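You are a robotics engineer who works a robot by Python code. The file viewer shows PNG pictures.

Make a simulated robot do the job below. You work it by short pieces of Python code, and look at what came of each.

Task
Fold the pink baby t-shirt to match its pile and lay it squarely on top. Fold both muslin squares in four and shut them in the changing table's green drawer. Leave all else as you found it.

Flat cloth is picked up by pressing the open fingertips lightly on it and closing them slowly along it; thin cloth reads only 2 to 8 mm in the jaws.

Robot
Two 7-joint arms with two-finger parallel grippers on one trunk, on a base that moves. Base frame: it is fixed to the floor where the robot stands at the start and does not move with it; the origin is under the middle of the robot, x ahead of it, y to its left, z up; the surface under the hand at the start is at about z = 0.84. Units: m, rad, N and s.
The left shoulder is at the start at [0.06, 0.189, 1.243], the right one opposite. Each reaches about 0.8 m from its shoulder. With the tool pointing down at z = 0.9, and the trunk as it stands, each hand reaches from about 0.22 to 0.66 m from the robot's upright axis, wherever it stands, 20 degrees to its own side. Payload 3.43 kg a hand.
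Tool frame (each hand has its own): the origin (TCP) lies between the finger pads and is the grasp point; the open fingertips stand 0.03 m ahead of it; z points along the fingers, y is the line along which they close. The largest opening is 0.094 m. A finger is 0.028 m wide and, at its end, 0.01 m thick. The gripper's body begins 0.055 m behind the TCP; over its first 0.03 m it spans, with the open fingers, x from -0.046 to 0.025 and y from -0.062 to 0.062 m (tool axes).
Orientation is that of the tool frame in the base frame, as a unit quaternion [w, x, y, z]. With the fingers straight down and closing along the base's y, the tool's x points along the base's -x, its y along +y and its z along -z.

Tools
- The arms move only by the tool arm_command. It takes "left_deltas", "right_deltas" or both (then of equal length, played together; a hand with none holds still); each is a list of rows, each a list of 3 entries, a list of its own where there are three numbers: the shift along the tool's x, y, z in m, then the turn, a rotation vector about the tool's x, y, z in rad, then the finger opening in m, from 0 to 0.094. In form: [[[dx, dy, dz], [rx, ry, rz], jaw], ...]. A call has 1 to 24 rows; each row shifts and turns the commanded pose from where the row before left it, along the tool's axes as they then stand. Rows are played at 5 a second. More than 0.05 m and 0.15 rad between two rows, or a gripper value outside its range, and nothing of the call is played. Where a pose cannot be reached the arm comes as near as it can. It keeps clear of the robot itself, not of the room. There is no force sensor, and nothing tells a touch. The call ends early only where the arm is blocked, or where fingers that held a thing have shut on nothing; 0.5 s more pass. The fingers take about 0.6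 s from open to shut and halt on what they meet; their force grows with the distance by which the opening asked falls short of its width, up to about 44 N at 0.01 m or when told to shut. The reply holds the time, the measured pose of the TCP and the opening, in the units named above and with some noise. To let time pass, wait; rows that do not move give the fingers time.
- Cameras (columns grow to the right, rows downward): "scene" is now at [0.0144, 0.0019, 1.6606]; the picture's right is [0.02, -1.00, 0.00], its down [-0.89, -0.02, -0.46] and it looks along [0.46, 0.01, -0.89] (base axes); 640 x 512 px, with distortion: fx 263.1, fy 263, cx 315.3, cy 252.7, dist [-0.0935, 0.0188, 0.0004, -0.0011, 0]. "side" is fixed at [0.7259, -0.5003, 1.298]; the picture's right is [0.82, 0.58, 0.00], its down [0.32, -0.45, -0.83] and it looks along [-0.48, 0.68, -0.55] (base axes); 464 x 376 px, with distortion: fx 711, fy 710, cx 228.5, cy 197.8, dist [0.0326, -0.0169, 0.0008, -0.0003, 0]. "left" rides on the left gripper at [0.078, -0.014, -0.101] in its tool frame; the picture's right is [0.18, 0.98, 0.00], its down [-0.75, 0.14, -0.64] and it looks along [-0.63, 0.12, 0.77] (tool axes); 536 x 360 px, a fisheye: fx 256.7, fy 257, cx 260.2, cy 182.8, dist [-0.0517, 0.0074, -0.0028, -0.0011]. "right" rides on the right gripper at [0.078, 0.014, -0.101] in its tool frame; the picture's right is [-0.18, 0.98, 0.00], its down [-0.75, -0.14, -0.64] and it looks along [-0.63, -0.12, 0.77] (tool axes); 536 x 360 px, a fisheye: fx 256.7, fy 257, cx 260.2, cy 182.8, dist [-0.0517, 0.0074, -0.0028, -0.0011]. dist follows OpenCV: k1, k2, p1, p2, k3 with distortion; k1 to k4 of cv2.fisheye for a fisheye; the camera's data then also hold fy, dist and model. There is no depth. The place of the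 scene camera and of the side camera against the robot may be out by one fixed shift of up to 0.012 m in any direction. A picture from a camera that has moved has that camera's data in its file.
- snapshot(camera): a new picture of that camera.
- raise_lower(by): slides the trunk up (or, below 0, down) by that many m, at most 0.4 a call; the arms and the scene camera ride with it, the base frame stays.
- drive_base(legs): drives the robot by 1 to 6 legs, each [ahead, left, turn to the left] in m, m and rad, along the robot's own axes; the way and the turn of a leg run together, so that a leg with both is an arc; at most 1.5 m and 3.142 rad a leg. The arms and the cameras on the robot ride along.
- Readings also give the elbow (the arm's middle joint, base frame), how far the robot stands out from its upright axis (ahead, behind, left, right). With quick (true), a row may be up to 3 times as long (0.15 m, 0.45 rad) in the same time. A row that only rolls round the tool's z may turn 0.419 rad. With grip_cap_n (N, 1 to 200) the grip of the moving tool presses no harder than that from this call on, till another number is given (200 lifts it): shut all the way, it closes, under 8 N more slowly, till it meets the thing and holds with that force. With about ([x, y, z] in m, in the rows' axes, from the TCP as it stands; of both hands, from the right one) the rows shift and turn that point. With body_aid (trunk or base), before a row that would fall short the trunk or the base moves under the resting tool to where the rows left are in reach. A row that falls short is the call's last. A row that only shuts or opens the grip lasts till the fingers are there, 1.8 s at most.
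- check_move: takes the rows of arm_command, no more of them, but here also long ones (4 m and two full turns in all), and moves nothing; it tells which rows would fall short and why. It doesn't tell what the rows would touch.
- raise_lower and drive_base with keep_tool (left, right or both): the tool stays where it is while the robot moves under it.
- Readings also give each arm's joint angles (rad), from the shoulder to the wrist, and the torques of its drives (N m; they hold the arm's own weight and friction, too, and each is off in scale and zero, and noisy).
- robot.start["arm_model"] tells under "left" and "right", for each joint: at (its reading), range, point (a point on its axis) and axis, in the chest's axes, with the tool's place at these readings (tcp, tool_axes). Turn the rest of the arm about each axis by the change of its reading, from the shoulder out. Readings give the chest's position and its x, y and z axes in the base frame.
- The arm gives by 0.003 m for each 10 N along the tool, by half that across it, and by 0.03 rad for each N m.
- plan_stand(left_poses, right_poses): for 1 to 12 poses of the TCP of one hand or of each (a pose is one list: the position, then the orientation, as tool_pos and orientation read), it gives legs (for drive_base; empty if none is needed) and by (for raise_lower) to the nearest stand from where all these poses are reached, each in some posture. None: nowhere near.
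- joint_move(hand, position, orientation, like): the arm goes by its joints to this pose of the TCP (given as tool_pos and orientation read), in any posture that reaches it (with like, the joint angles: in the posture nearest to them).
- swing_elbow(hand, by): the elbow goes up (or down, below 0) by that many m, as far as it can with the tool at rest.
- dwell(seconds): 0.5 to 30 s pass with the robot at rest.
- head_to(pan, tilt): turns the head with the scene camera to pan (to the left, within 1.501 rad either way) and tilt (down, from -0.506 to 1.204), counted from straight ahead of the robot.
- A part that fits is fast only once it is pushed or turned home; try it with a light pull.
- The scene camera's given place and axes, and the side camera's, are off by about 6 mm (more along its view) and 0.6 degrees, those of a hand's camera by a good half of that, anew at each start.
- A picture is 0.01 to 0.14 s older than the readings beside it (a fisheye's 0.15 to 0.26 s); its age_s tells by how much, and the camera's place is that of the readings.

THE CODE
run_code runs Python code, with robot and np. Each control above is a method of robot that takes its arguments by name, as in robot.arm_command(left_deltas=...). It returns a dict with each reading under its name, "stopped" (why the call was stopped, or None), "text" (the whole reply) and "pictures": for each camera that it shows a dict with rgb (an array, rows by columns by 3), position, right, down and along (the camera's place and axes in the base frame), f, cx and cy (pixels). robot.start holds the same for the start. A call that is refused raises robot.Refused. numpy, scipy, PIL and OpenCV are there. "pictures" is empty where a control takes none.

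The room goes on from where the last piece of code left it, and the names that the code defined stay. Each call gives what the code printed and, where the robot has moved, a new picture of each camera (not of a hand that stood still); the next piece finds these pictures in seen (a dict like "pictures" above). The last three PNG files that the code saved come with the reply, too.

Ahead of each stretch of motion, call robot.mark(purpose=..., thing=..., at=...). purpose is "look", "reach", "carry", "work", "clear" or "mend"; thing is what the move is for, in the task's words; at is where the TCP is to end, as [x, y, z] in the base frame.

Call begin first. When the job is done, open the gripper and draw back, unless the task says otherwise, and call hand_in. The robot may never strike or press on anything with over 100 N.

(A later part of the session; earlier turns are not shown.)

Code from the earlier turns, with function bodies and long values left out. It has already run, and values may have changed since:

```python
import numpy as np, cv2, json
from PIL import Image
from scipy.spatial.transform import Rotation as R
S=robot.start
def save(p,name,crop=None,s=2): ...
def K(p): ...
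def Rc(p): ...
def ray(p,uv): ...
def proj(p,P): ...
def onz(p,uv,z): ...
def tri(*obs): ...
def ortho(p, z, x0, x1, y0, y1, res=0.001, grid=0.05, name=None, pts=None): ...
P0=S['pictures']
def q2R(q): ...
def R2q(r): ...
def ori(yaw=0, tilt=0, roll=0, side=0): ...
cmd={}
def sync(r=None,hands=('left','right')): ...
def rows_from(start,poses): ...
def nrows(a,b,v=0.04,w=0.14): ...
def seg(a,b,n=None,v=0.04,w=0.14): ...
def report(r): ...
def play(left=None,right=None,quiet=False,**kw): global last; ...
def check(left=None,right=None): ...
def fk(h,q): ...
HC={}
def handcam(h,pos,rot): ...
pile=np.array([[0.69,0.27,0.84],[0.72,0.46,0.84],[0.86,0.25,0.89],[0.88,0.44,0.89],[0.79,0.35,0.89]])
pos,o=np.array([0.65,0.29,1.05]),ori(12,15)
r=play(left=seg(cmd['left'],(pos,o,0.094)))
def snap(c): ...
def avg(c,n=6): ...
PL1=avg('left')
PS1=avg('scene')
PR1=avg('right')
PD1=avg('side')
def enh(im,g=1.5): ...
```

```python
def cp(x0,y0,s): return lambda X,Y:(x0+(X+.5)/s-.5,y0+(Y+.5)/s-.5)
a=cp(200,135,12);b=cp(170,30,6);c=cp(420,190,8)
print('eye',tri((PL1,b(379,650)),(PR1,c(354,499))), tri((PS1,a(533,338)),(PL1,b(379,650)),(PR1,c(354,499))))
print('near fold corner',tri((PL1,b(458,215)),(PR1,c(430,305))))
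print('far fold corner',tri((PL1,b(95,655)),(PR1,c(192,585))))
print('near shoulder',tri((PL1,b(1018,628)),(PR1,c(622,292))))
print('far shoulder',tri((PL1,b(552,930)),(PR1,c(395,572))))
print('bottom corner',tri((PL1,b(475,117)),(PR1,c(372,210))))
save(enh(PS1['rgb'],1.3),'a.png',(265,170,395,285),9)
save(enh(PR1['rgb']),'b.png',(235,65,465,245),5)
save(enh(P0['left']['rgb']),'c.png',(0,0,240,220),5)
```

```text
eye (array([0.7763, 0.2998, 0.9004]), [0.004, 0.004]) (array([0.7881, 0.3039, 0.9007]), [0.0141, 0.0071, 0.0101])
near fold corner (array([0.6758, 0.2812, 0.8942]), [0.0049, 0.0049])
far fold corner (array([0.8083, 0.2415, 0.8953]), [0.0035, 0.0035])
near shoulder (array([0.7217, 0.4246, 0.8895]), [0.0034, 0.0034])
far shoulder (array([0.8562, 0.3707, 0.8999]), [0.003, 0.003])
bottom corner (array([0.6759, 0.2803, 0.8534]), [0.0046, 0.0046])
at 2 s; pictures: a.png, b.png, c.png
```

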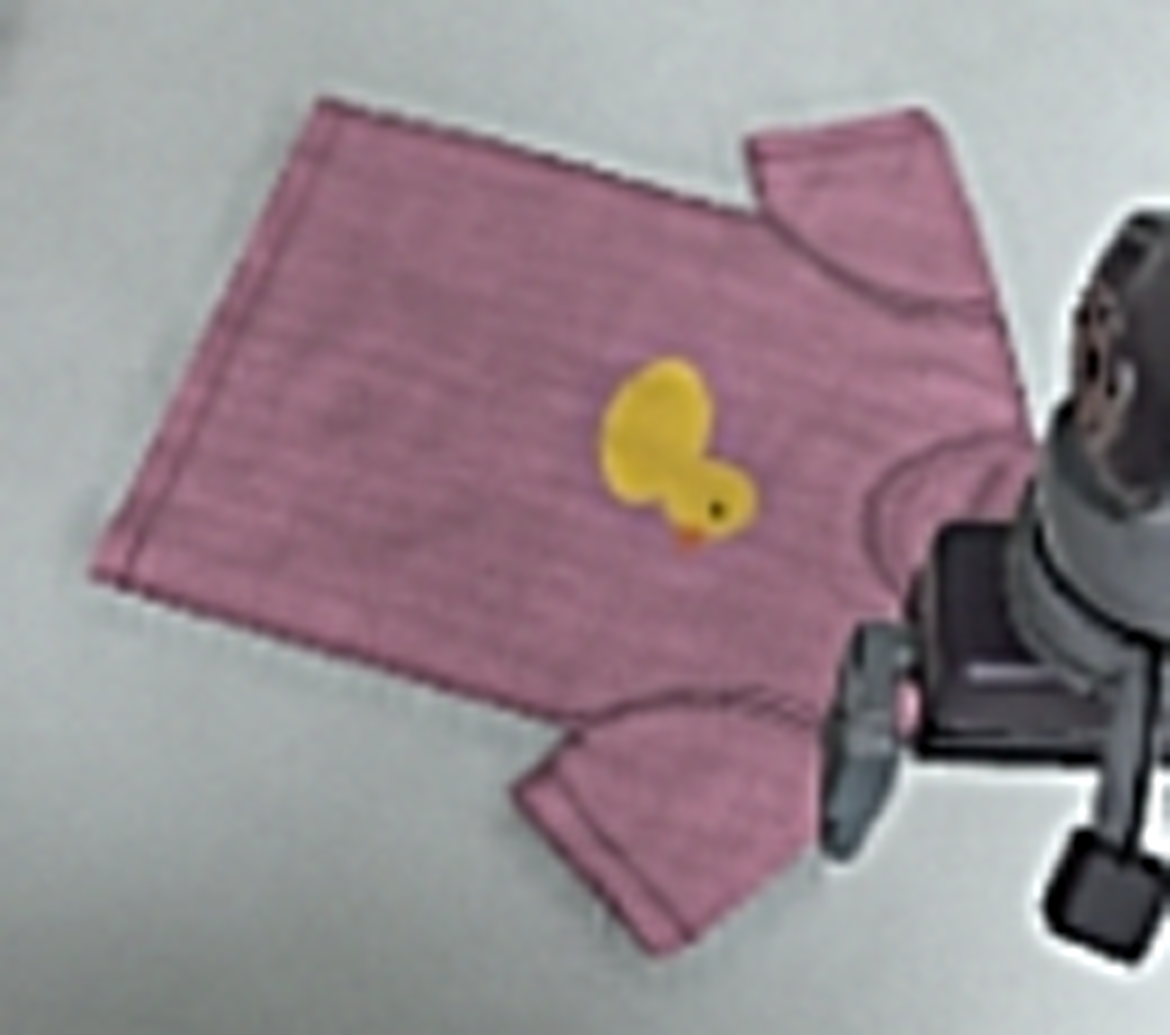

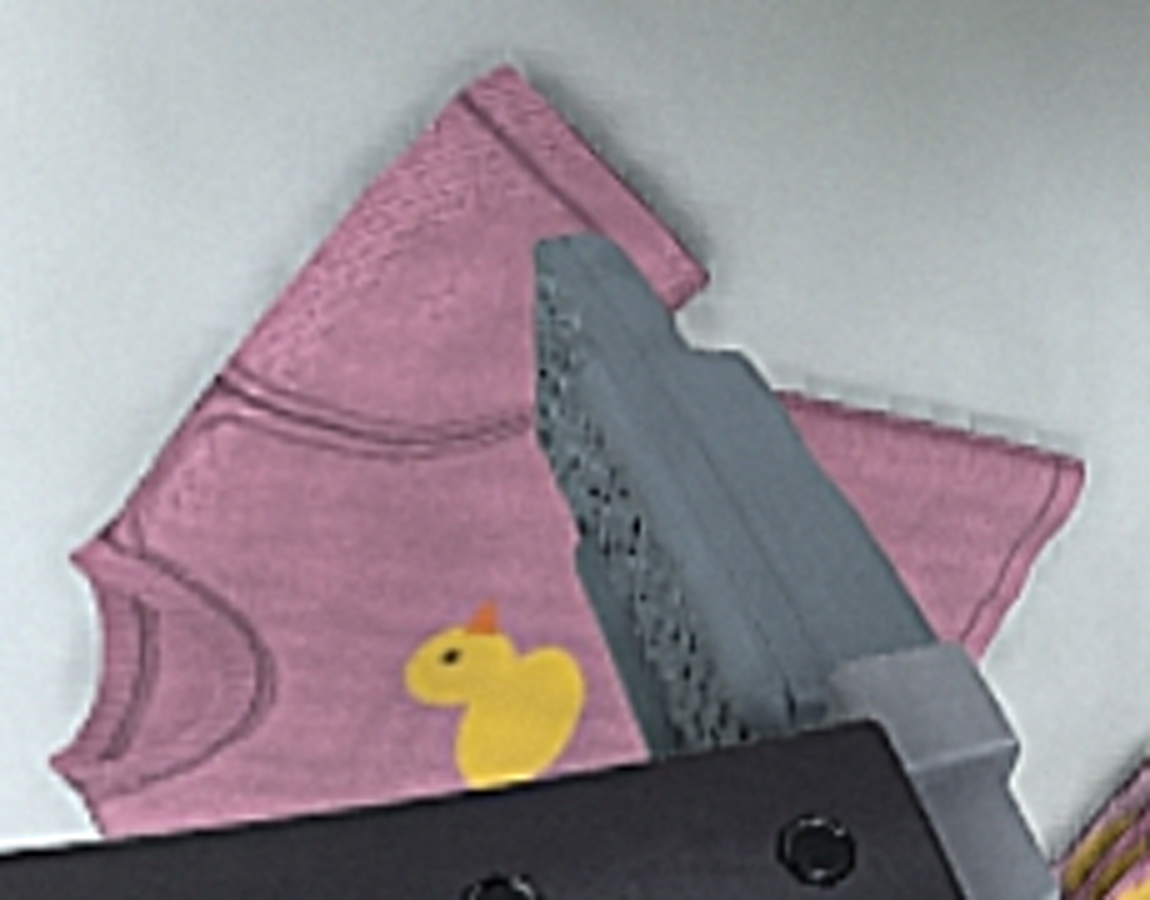

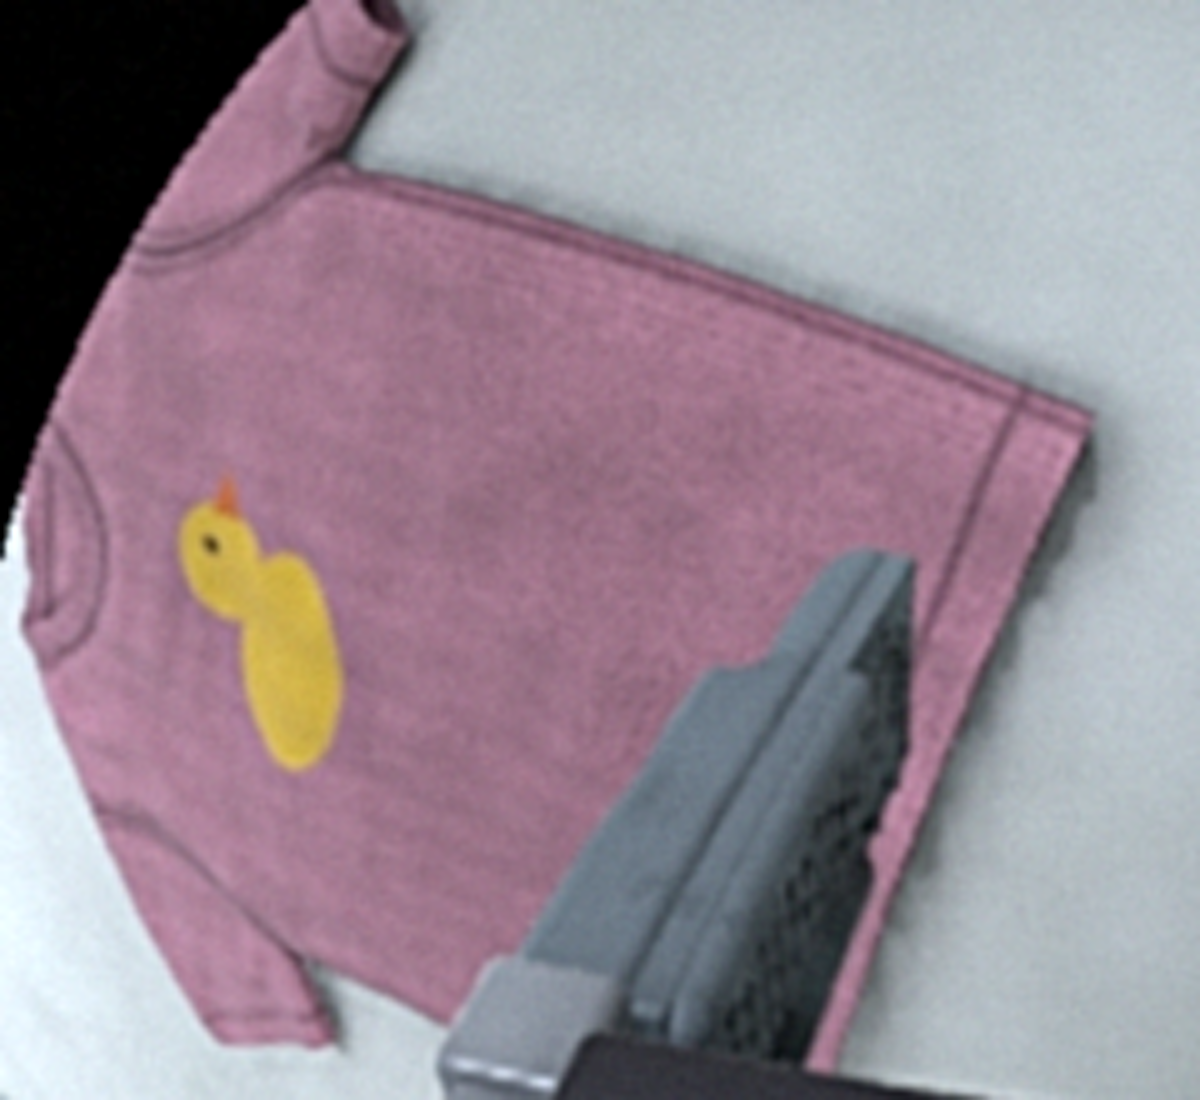

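```python
from scipy.optimize import least_squares
s_=cp(265,170,9); r_=cp(235,65,5); l_=cp(0,0,5)
PL0=P0['left']
OBS=[]
def add(name,*o):
    for (cam,p,uv) in o: OBS.append((name,cam,p,uv))
add('hemN',('scene',PS1,s_(90,575)),('right',PR1,r_(1084,464)),('left',PL0,l_(1096,415)),('side',PD1,(397,201)))
add('hemF',('scene',PS1,s_(320,97)),('left',PL1,(97,54)))
add('slNup',('scene',PS1,s_(660,958)),('right',PR1,r_(510,65)))
add('slNlo',('scene',PS1,s_(510,792)),('right',PR1,r_(710,278)),('left',PL0,l_(408,40)),('side',PD1,(242,247)))
add('slFlo',('scene',PS1,s_(745,137)),('left',PL0,l_(333,1043)))
add('slFup',('scene',PS1,s_(928,107)),('left',PL0,l_(218,1043)))
add('eye',('scene',PS1,s_(717,510)),('right',PR1,r_(451,656)),('left',PL0,l_(210,544)),('side',PD1,(315,348)))
add('beak',('scene',PS1,s_(682,552)),('right',PR1,r_(490,600)),('left',PL0,l_(228,475)),('side',PD1,(302,333)))
add('colF',('right',PR1,r_(50,763)),('left',PL0,l_(22,628)))
add('pitN',('scene',PS1,s_(572,725)),('left',PL0,l_(345,163)),('side',PD1,(256,274)))
add('p_eye',('scene',PS1,a(533,338)),('left',PL1,b(379,650)),('right',PR1,c(354,499)))
add('p_nf',('scene',PS1,a(548,585)),('left',PL1,b(458,215)),('right',PR1,c(430,305)))
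add('p_ff',('scene',PS1,a(730,288)),('left',PL1,b(95,655)),('right',PR1,c(192,585)))
add('p_ns',('scene',PS1,a(132,470)),('left',PL1,b(1018,628)),('right',PR1,c(622,292)))
add('p_fs',('left',PL1,b(552,930)),('right',PR1,c(395,572)))
add('p_bot',('scene',PS1,a(572,665)),('left',PL1,b(475,117)),('right',PR1,c(372,210)))
add('tNL',('side',PD1,(430,56)),('left',PL0,(517.5,101.5)))
CAMS=['scene','side','left','right']
def corr(p,d):
    M=Rc(p); q=dict(p); q['position']=np.array(p['position'])+d[:3]@M
    q['right'],q['down'],q['along']=R.from_rotvec(d[3:]).as_matrix()@M; return q
def bundle(OBS,fixed={}):
    names=sorted({o[0] for o in OBS if o[0] not in fixed})
    X0=np.array([tri(*[(o[2],o[3]) for o in OBS if o[0]==n])[0] for n in names])
    sig={'scene':[.007,.007,.009,.008,.008,.008],'side':[.007,.007,.009,.008,.008,.008],'left':[.003]*3+[.005]*3,'right':[.003]*3+[.005]*3}
    def f(x):
        D=dict(zip(CAMS,x[:24].reshape(4,6))); X=dict(zip(names,x[24:].reshape(-1,3))); X.update(fixed); res=[]
        for n,cam,p,uv in OBS: res+=list((proj(corr(p,D[cam]),X[n])[0]-uv)/{'scene':.5,'side':2.5,'left':1,'right':1}[cam])
        for k in CAMS: res+=list(D[k]/sig[k])
        return res
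    s=least_squares(f,np.r_[np.zeros(24),X0.ravel()],loss='soft_l1')
    return dict(zip(CAMS,s.x[:24].reshape(4,6))),dict(zip(names,s.x[24:].reshape(-1,3))),s
D,X,s=bundle(OBS)
for k in D: print(k,D[k])
for k in X: print(k,X[k])
print(np.round(s.fun[:-24].reshape(-1,2),1).tolist())
def fix(p,c): return corr(p,D[c])
ortho(fix(PS1,'scene'),0.85,0.25,0.95,-0.35,0.55,0.0008,0.05,'a.png')
ortho(fix(PL1,'left'),0.895,0.62,0.92,0.18,0.48,0.0004,0.05,'b.png')
ortho(fix(PR1,'right'),0.85,0.25,0.75,-0.35,0.25,0.0006,0.05,'c.png');
```

```text
scene [-0.0005  0.0082 -0.0005  0.0079 -0.0075  0.012 ]
side [-0.0029  0.0006  0.0037 -0.0027 -0.0014  0.0008]
left [ 0.0013  0.0006  0.0001 -0.0005 -0.0013 -0.0037]
right [-0.0006  0.003   0.001   0.0027  0.0025 -0.0022]
beak [ 0.5093 -0.084   0.8475]
colF [ 0.5644 -0.242   0.8403]
eye [ 0.5292 -0.0973  0.8494]
hemF [0.7426 0.0771 0.8468]
hemN [0.4878 0.154  0.8487]
p_bot [0.6789 0.2801 0.8545]
p_eye [0.7814 0.3005 0.8994]
p_ff [0.8141 0.2413 0.8931]
p_fs [0.8639 0.3732 0.8976]
p_nf [0.6801 0.2808 0.8932]
p_ns [0.7253 0.4255 0.8905]
pitN [ 0.4306 -0.0374  0.8423]
slFlo [ 0.7243 -0.1129  0.8518]
slFup [ 0.7497 -0.1969  0.8485]
slNlo [ 0.4012 -0.0146  0.8467]
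slNup [ 0.3331 -0.072   0.8481]
tNL [0.3653 0.5746 0.8555]
[[-0.3, 0.4], [-0.0, -0.4], [-0.1, 0.9], [-2.1, -0.0], [-0.1, 0.3], [-0.1, 0.2], [0.0, 0.3], [0.1, 0.2], [-0.4, -0.7], [-0.1, -0.2], [-0.5, -0.9], [1.1, 1.1], [-0.0, -0.1], [-0.0, -0.1], [-0.1, -0.3], [-0.0, -0.3], [0.5, -0.3], [0.3, -0.2], [0.3, 0.1], [-0.4, -0.1], [1.0, -0.1], [-0.1, 0.1], [1.0, -0.0], [-0.1, -0.8], [-0.0, 0.3], [0.1, -0.2], [-0.9, 0.6], [-0.6, 0.2], [0.1, 0.5], [0.1, -0.2], [0.2, -0.2], [-0.0, 0.2], [-0.2, -0.2], [0.2, -0.3], [-0.7, 0.5], [-0.4, -0.6], [-0.1, -0.4], [-0.2, -0.2], [0.6, 1.1], [0.1, 0.8], [0.2, -0.1], [-0.1, 0.1], [0.1, -0.3], [0.3, 0.3], [0.3, 0.0], [-0.0, 0.6], [0.7, -0.6], [-0.2, -0.3]]
at 2 s; pictures: a.png, b.png, c.png
```

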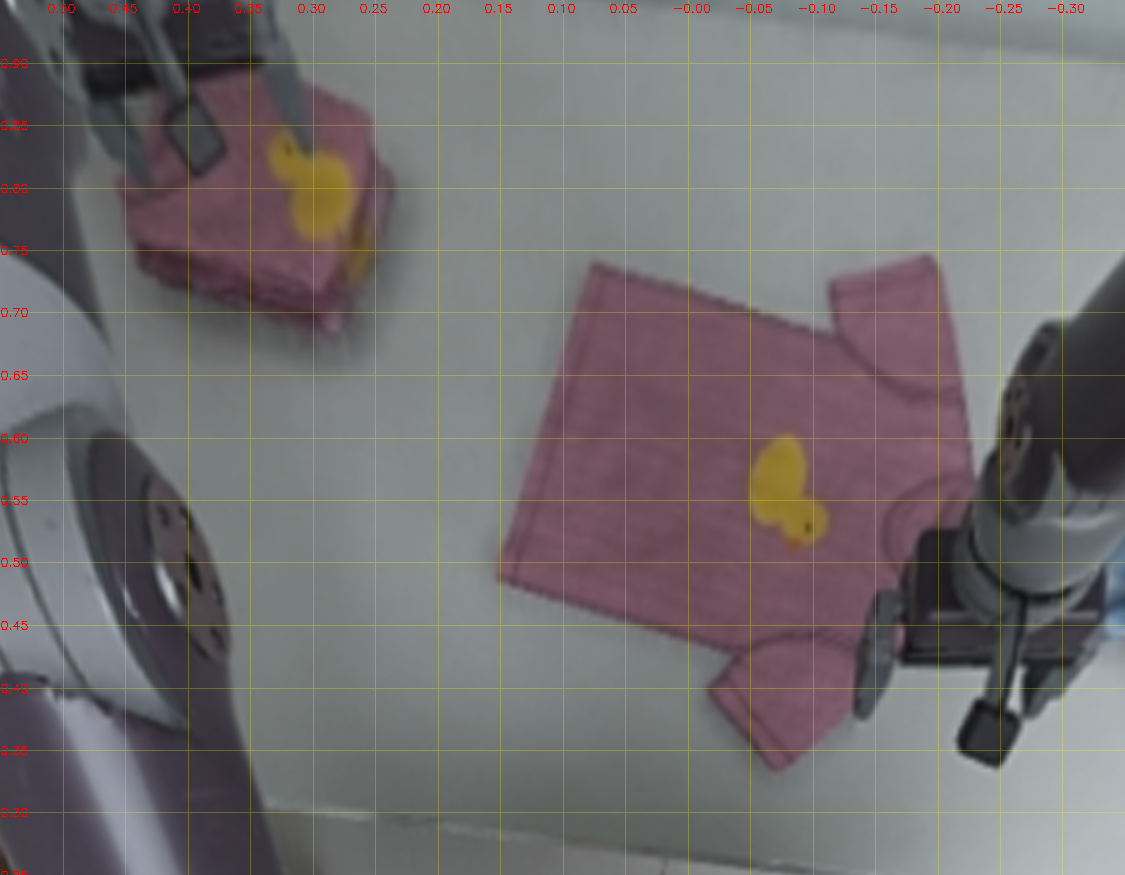

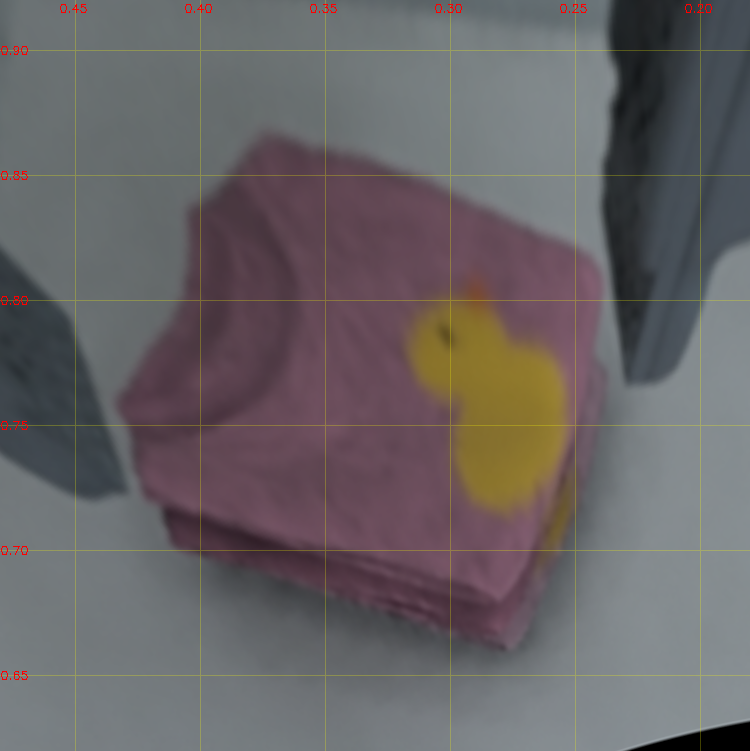

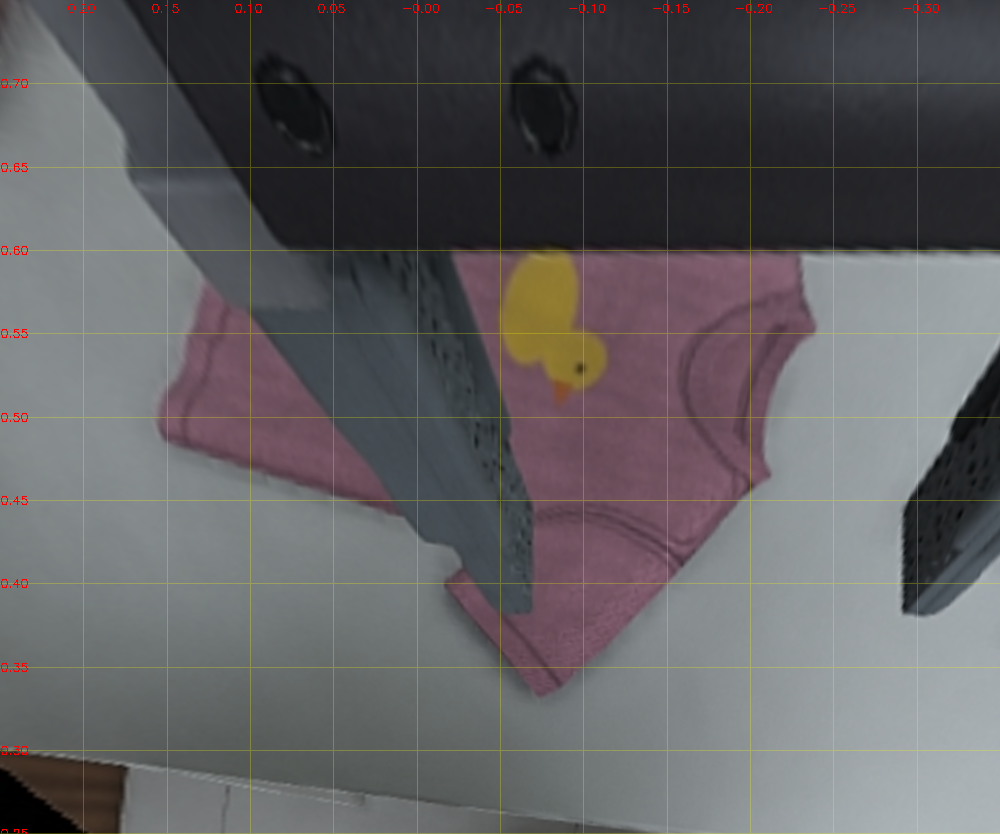

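```python
H0=np.array([0.615,0.1155]); U=np.array([-0.289,-0.957]); W=np.array([0.957,-0.289])
def sh(u,w,z,H=None):
    H=H0 if H is None else H
    return np.r_[H+u*U+w*W,z]
def both(L,Rr,v=0.04,w=0.14,n=None):
    n=n or max(nrows(cmd['left'],L,v,w),nrows(cmd['right'],Rr,v,w))
    return dict(left=seg(cmd['left'],L,n),right=seg(cmd['right'],Rr,n))
oL=ori(-106.8); oR=ori(73.2)
gL=sh(0.022,-0.1145,0.90); gR=sh(0.258,-0.192,0.90)
m=both((gL,oL,0.04),(gR,oR,0.04)); check(**m)
robot.mark(purpose='reach',thing='pink baby t-shirt',at=gL.tolist())
r=play(**m)
def draw(p,P,col=(0,255,0),s=2,g=1.3):
    im=cv2.resize(np.clip(p['rgb']*g,0,255).astype(np.uint8),None,fx=s,fy=s,interpolation=cv2.INTER_CUBIC)
    for uv in proj(p,P): cv2.circle(im,(int((uv[0]+.5)*s),int((uv[1]+.5)*s)),3,col,-1)
    return im
def foot(h,z,pose=None):
    p,o,j=pose or cmd[h]
    Q=np.array([p+o.apply([x,y,0.03]) for x in(-.014,.014) for y in (-j/2,j/2,-j/2-.01,j/2+.01)])
    if z is not None: Q[:,2]=z
    return Q
PL2=avg('left',3);PR2=avg('right',3);PD2=avg('side',3)
Image.fromarray(draw(fix(PL2,'left'),foot('left',0.847))).save('a.png')
Image.fromarray(draw(fix(PR2,'right'),foot('right',0.847))).save('b.png')
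Image.fromarray(draw(fix(PD2,'side'),np.r_[foot('right',0.847),foot('left',0.847),foot('right',None),foot('left',None)])).save('c.png')
```

```text
every row is in reach
left [0.4985 0.1272 0.9   ] err [-0.0006 -0.0003  0.    ] rot 0.004 gap 0.04 q [-0.14  0.94  0.44  1.31 -0.    0.46 -1.72] tau [  0.9 -15.9  -8.5  -1.7   0.2   0.    0.1]
right [ 0.3554 -0.0759  0.9017] err [-0.0013  0.      0.0017] rot 0.005 gap 0.0396 q [-0.37  0.57  0.81  1.64 -0.02  0.12 -0.89] tau [ -0.8 -11.2  -7.3  -1.   -0.2   0.1   0. ]
t 6.5 base [-0.0004, -0.0025, 0.0] chest z 1.243 stopped None
at 7 s; pictures: scene, right, left, side, a.png, b.png, c.png
```

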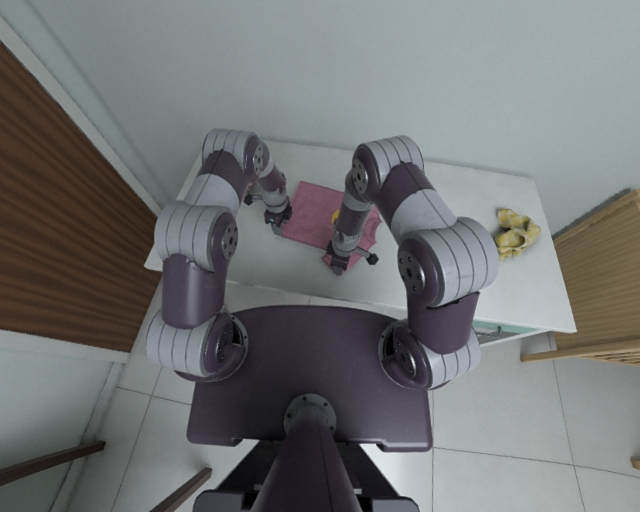

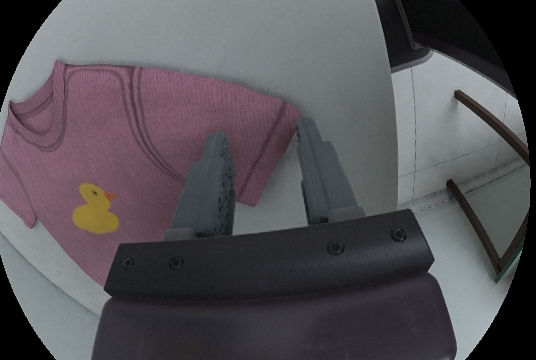

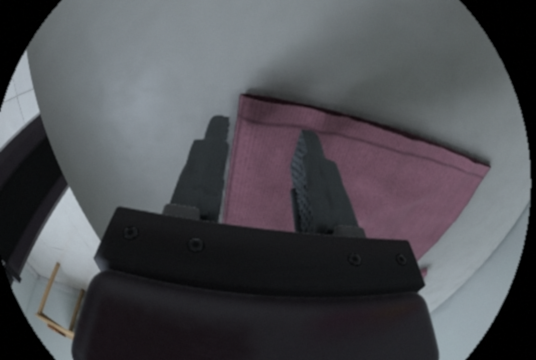

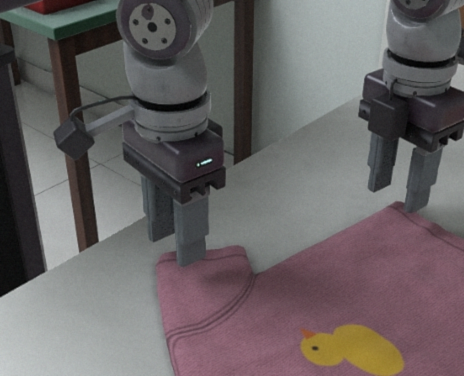

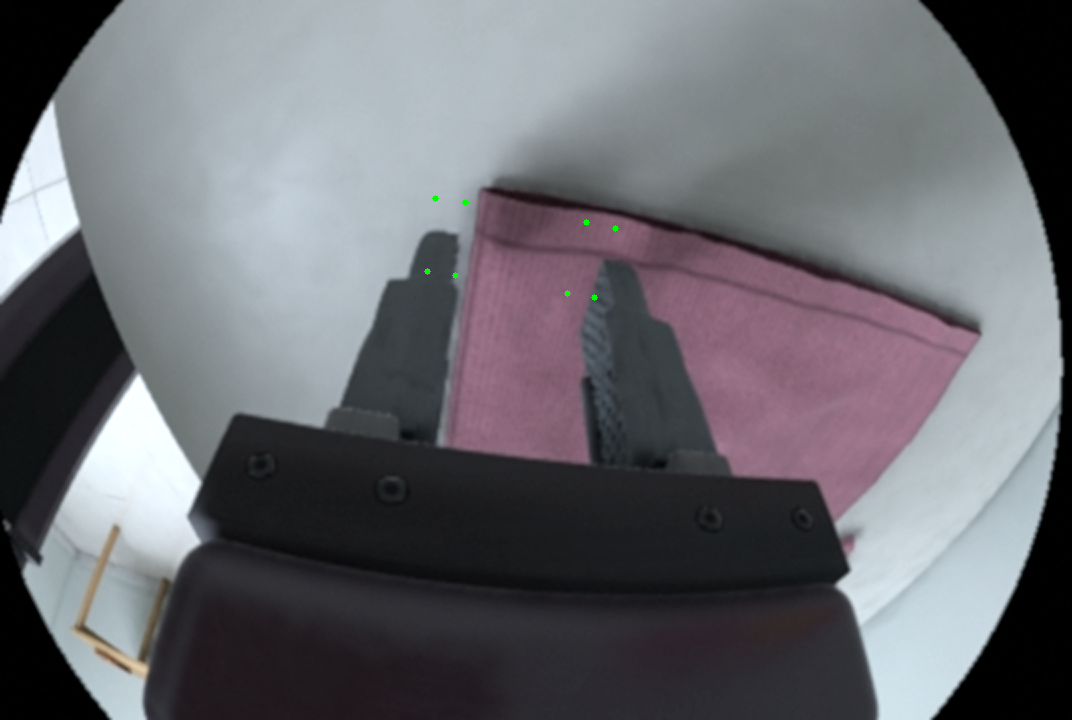

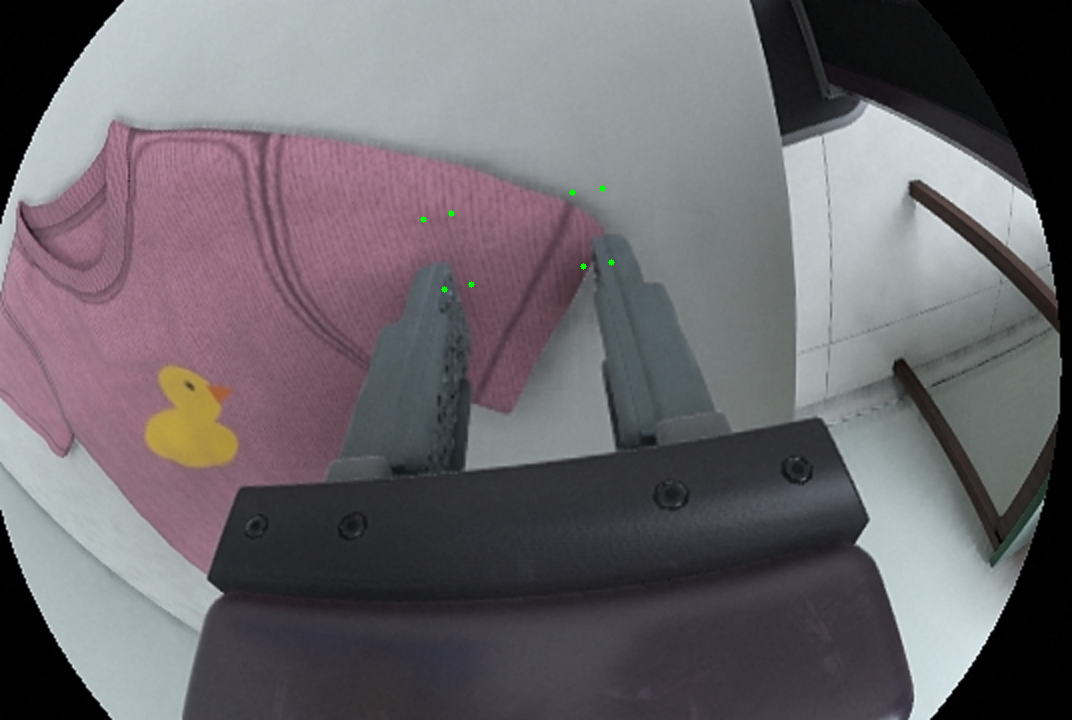

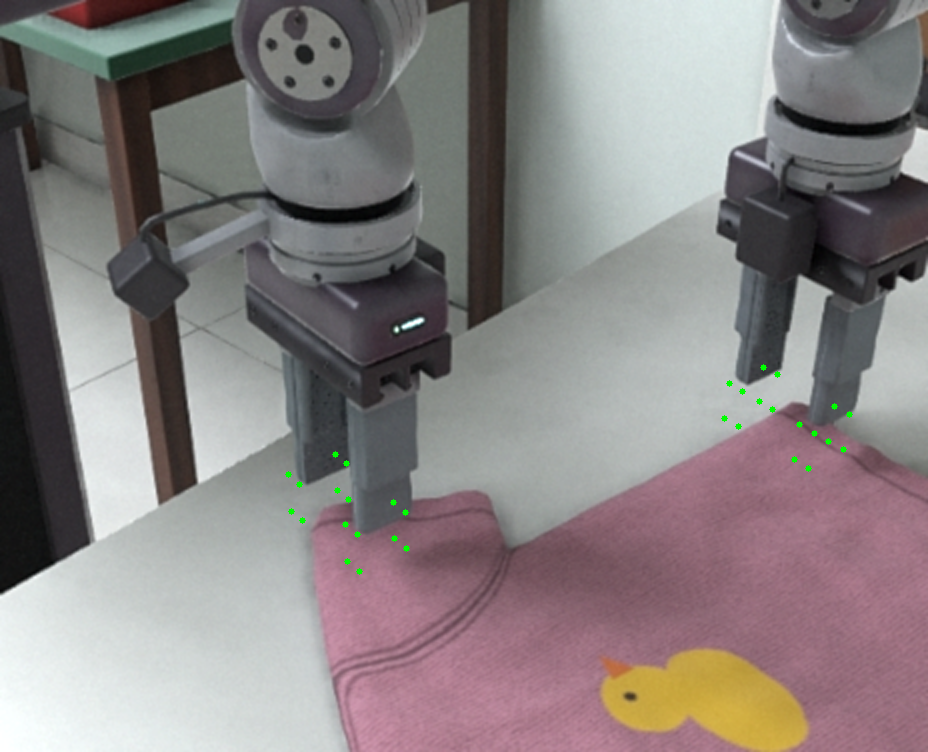

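```python
def jac(h,q):
    p,o,pts=fk(h,q); J=np.zeros((6,7))
    for i in range(7):
        q2=np.array(q,float); q2[i]+=1e-5; p2,o2,_=fk(h,q2); J[:3,i]=(p2-p)/1e-5; J[3:,i]=(o2*o.inv()).as_rotvec()/1e-5
    return J
def at(h,d=(0,0,0),p=None,o=None,j=None,z=None):
    c=cmd[h]; q=(np.array(c[0]) if p is None else np.array(p,float))+np.array(d,float)
    if z is not None: q[2]=z
    return (q,c[1] if o is None else o,c[2] if j is None else j)
def brief(r):
    print(' | '.join('%s z %.4f dz %+.4f tau %s'%(h[0],r[h+'_tool_pos'][2],r[h+'_tool_pos'][2]-cmd[h][0][2],np.round(r[h+'_joint torques'][1:4],1)) for h in('left','right')))
gL=sh(0.022,-0.1135,0.877); gR=sh(0.256,-0.190,0.877)
robot.mark(purpose='reach',thing='pink baby t-shirt',at=[gL[0],gL[1],0.872])
r=play(**both(at('left',p=gL),at('right',p=gR),n=3),quiet=True); brief(r)
for z in (0.874,0.872):
    r=play(left=[at('left',z=z)],right=[at('right',z=z)],quiet=True); brief(r)
print(jac('left',r['left_joint angles'])[2],jac('right',r['right_joint angles'])[2])
save(avg('side',3),'a.png',(120,140,464,340),3.5)
```

```text
l z 0.8784 dz +0.0014 tau [-16.2  -8.4  -1.3] | r z 0.8778 dz +0.0008 tau [-11.7  -7.3  -1.1]
l z 0.8750 dz +0.0010 tau [-16.3  -8.1  -1.1] | r z 0.8754 dz +0.0014 tau [-10.6  -6.9  -1.4]
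l z 0.8741 dz +0.0021 tau [-15.4  -7.8  -1. ] | r z 0.8751 dz +0.0031 tau [-9.8 -6.4 -1.2]
[ 0.0001 -0.4433 -0.3085 -0.1467 -0.0001 -0.0011  0.    ] [ 0.0001 -0.3179 -0.22   -0.0588 -0.0001  0.0004 -0.    ]
at 10 s; pictures: scene, right, left, side, a.png
```

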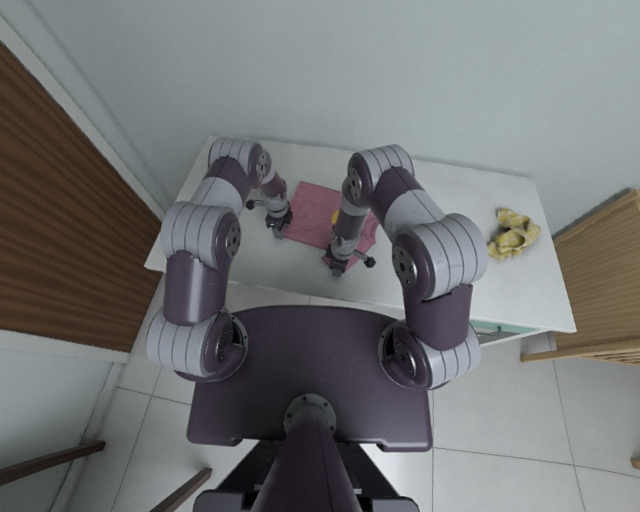

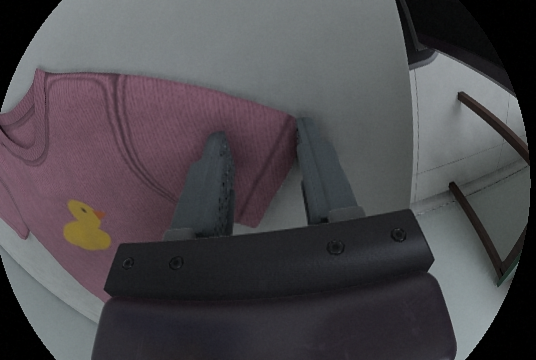

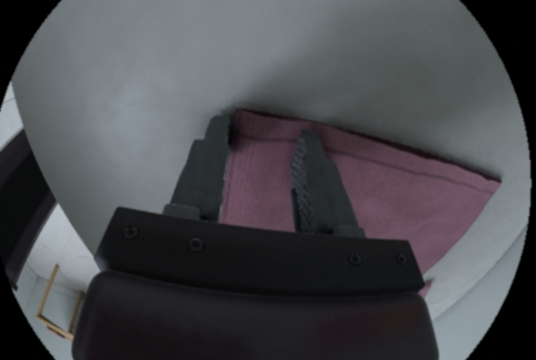

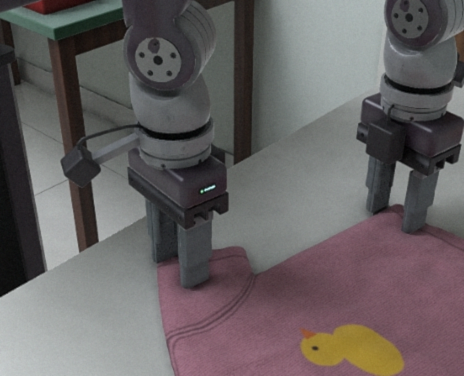

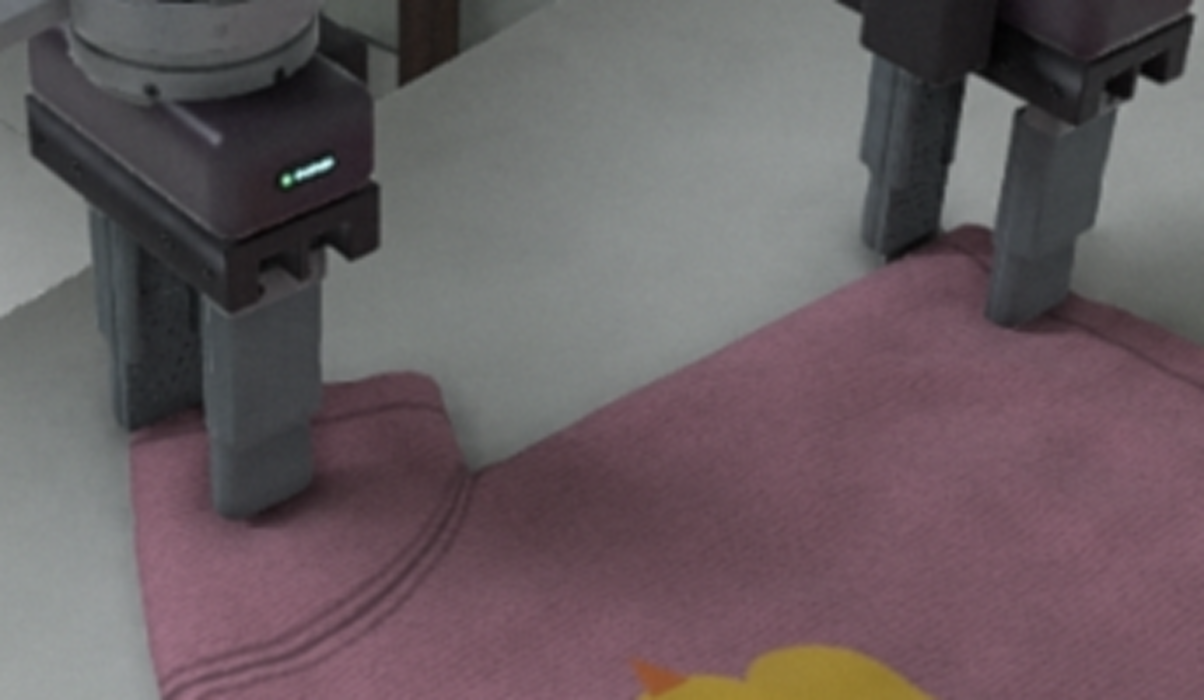

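```python
def closing(h,dz=0.0,step=0.005):
    j=cmd[h][2]; js=list(np.arange(j-step,0.0119,-step))+[0.006,0.0,0.0,0.0]
    return [at(h,d=(0,0,dz),j=a) for a in js]
robot.mark(purpose='work',thing='pink baby t-shirt',at=cmd['left'][0].tolist())
r=play(left=closing('left',-0.001),right=closing('right'))
save(avg('side',2),'a.png',(120,140,464,340),3)
robot.mark(purpose='work',thing='pink baby t-shirt',at=at('left',z=0.92)[0].tolist())
r=play(**both(at('left',d=np.r_[W*0.01,0],z=0.915),at('right',d=np.r_[W*0.02,0],z=0.94),n=4))
save(avg('side',2),'b.png',None,2)
```

```text
left [0.5001 0.1274 0.8737] err [0.0001 0.0002 0.0027] rot 0.005 gap 0.0056 q [-0.14  1.02  0.44  1.25  0.    0.43 -1.73] tau [  1.1 -14.9  -7.9  -1.5   0.2   0.1   0.1]
right [ 0.3587 -0.0746  0.8752] err [-0.0005 -0.      0.0032] rot 0.005 gap 0.0034 q [-0.37  0.67  0.82  1.57 -0.01  0.09 -0.9 ] tau [-0.9 -9.8 -5.8 -0.4 -0.1  0.2  0. ]
t 17.8 base [-0.0004, -0.0025, 0.0] chest z 1.2427 stopped None
left [0.5093 0.1244 0.9163] err [-0.0003  0.      0.0013] rot 0.004 gap 0.0033 q [-0.14  0.92  0.42  1.29  0.    0.51 -1.73] tau [  1.3 -15.4  -8.8  -1.9   0.2  -0.    0. ]
right [ 0.3771 -0.0806  0.9411] err [-0.0012 -0.0002  0.0011] rot 0.006 gap 0.0034 q [-0.33  0.49  0.75  1.66  0.    0.24 -0.94] tau [ -0.8 -10.8  -8.   -2.   -0.2   0.1   0. ]
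t 19.2 base [-0.0004, -0.0025, 0.0] chest z 1.243 stopped None
at 19 s; pictures: scene, right, left, side, a.png, b.png
```

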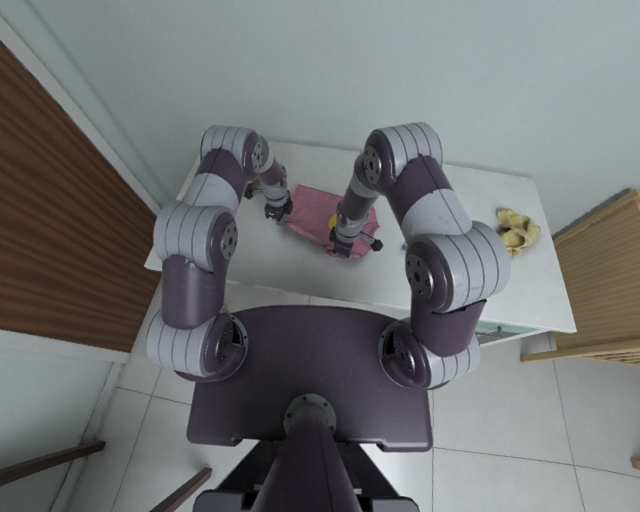

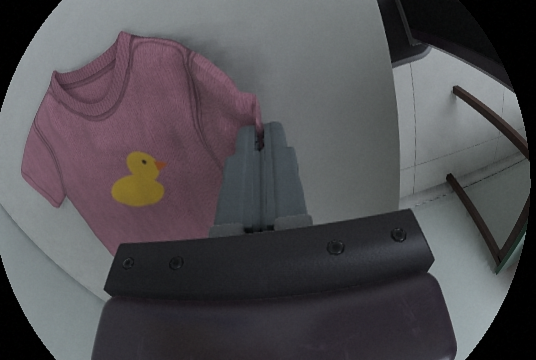

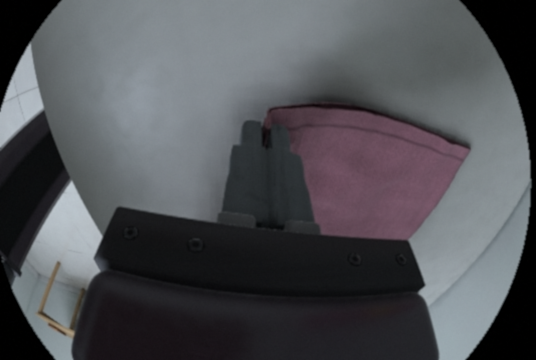

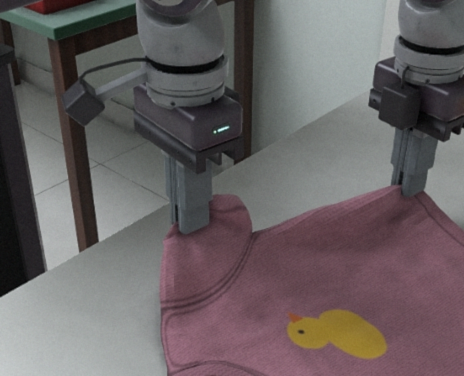

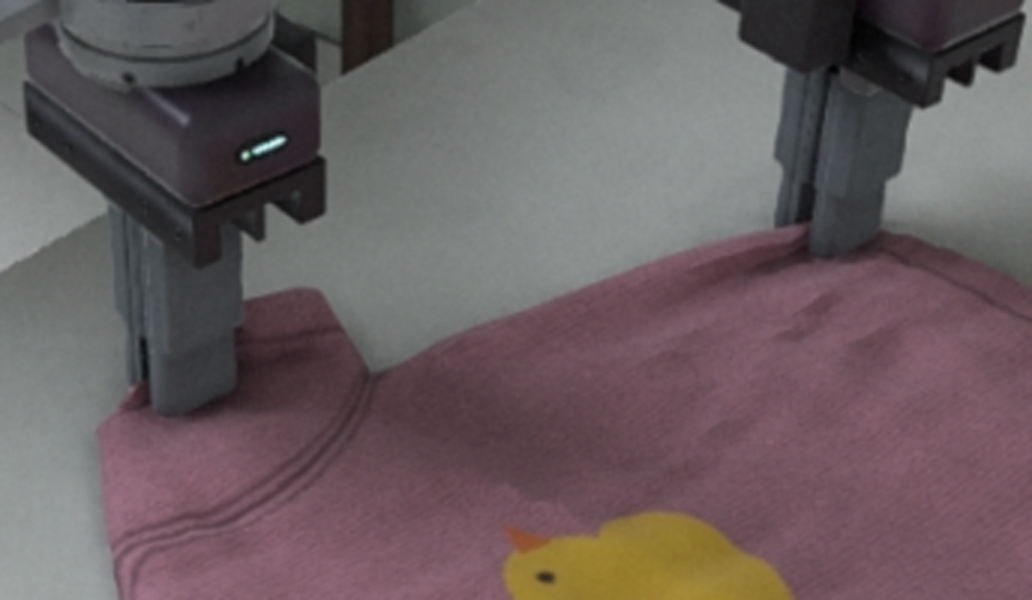

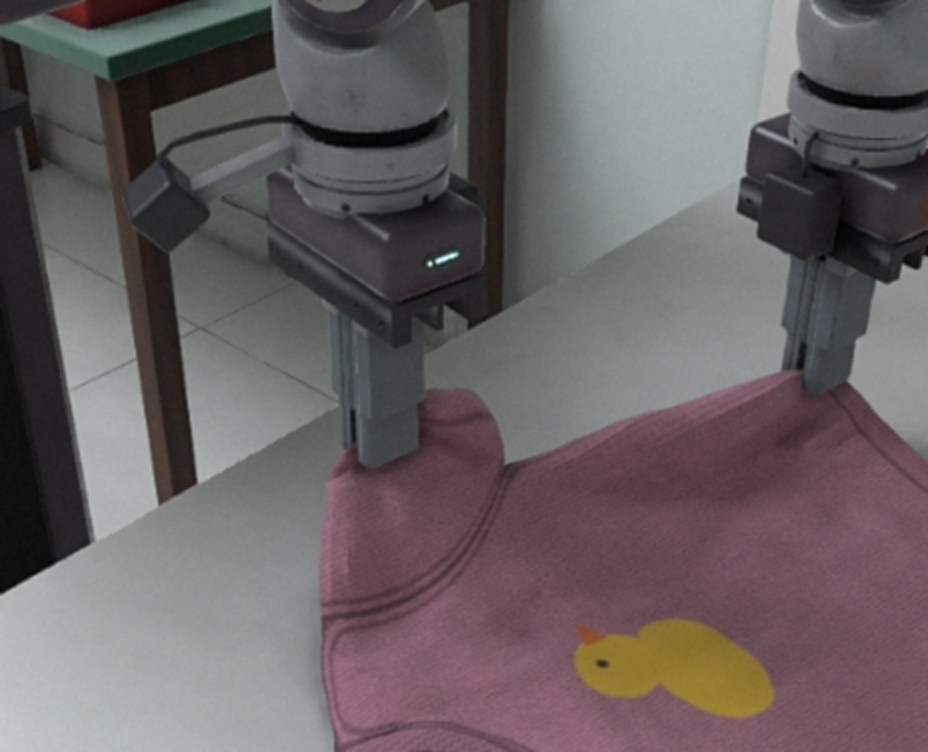

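```python
ZT=0.8445
def tip(p,o,j=0.0): return (np.array(p,float)-o.apply([0,0,0.03]),o,j)
def tipof(h): return cmd[h][0]+cmd[h][1].apply([0,0,0.03])
def chain(h,wps,ns):
    out=[];a=cmd[h]
    for b,n in zip(wps,ns): out+=seg(a,b,n); a=b
    return out
def oLs(t): return ori(-16.8,t,-90)
def oRs(t): return ori(-16.8,t,90)
L=chain('left',[tip(sh(0.022,-0.15,1.03),oLs(12)),tip(sh(0.022,-0.18,1.19),oLs(28))],[5,6])
Rr=chain('right',[tip(sh(0.256,-0.165,1.10),oRs(12)),tip(sh(0.256,-0.18,1.266),oRs(28))],[5,6])
c_=check(left=L,right=Rr)
if c_.get('every row is in reach'):
    robot.mark(purpose='work',thing='pink baby t-shirt',at=Rr[-1][0].tolist())
    r=play(left=L,right=Rr)
```

```text
every row is in reach
at 19 s; pictures: scene, side
```

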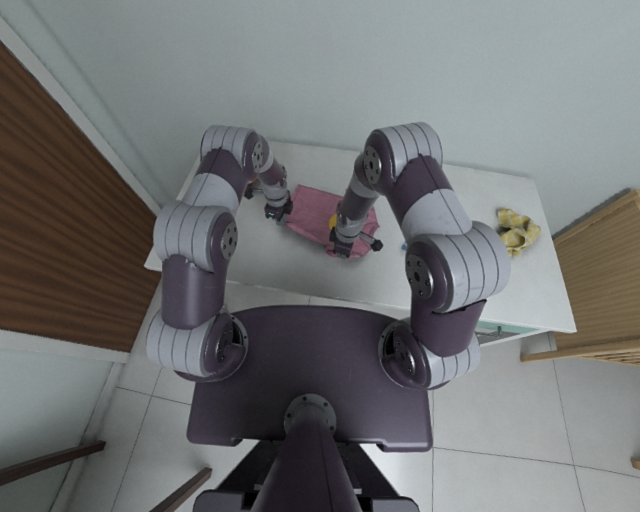

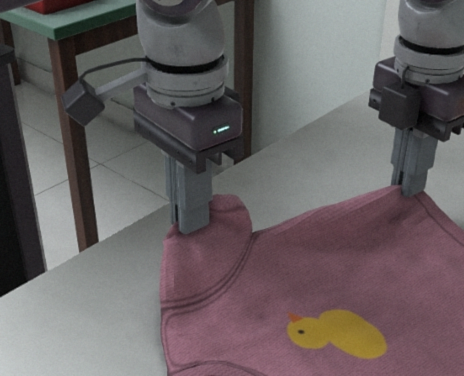

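```python
print(repr(c_.get('every row is in reach')))
def ok(**m):
    t=check(**m)['text']; return t.strip().startswith('every row is in reach')
robot.mark(purpose='work',thing='pink baby t-shirt',at=Rr[-1][0].tolist())
r=play(left=L,right=Rr)
```

```text
''
left [0.422  0.1516 1.2174] err [-0.0009  0.0011  0.0009] rot 0.007 gap 0.0033 q [-0.03 -0.13  0.33  2.1   0.33  0.4  -2.1 ] tau [ 1.  -7.2 -7.2 -4.2  0.1 -0.5  0.1]
right [ 0.3548 -0.0734  1.2935] err [-0.0005  0.      0.001 ] rot 0.005 gap 0.0034 q [-0.62 -0.34  0.37  1.96 -0.49  0.91 -0.41] tau [-0.3 -3.8 -7.3 -5.6 -0.6 -0.1 -0. ]
t 22.0 base [-0.0004, -0.0025, 0.0] chest z 1.2448 stopped None
at 22 s; pictures: scene, right, left, side
```

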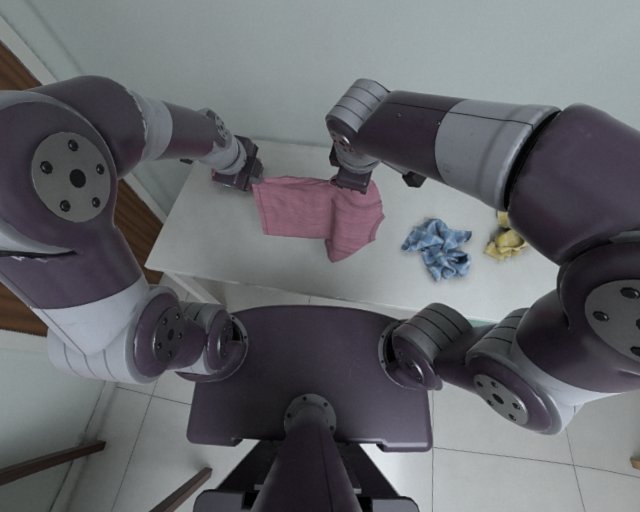

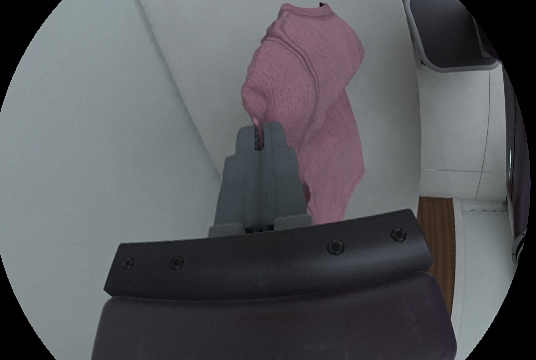

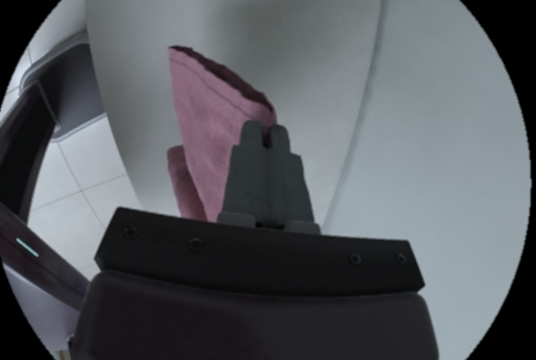

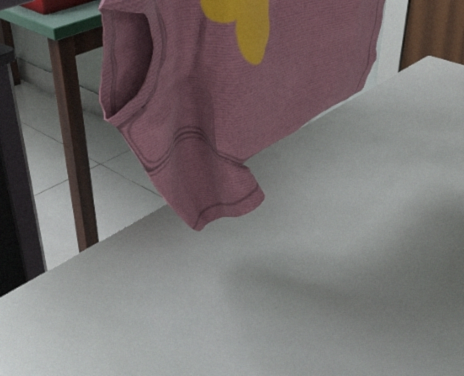

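```python
def cams(n=3,which=('scene','side','left','right')):
    return {c:fix(avg(c,n),c) for c in which}
C=cams()
def uw(P,H=None):
    H=H0 if H is None else H; P=np.array(P).reshape(-1,3); return np.c_[(P[:,:2]-H)@U,(P[:,:2]-H)@W,P[:,2]]
for n,o in dict(tip=((C['scene'],(332,262)),(C['side'],(198,231))),lo=((C['scene'],(325,242)),(C['side'],(265,200))),hem=((C['scene'],(263,234)),(C['side'],(366,90)),(C['left'],(170,48))),col=((C['scene'],(374,240)),(C['side'],(106,119)))).items():
    P,e=tri(*o); print(n,P,e,uw(P))
save(enh(C['scene']['rgb'],1.3),'a.png',(240,160,400,275),7)
save(C['side'],'b.png',None,2)
```

```text
tip [ 0.3694 -0.0507  0.8787] [0.0002, 0.0002] [[ 0.23   -0.1871  0.8787]]
lo [ 0.4241 -0.0224  0.9195] [0.004, 0.004] [[ 0.1872 -0.1428  0.9195]]
hem [0.4265 0.1671 0.9623] [0.0077, 0.0085, 0.006] [[ 0.0051 -0.1953  0.9623]]
col [ 0.3626 -0.1533  1.0437] [0.0003, 0.0003] [[ 0.3302 -0.1639  1.0437]]
at 24 s; pictures: a.png, b.png
```

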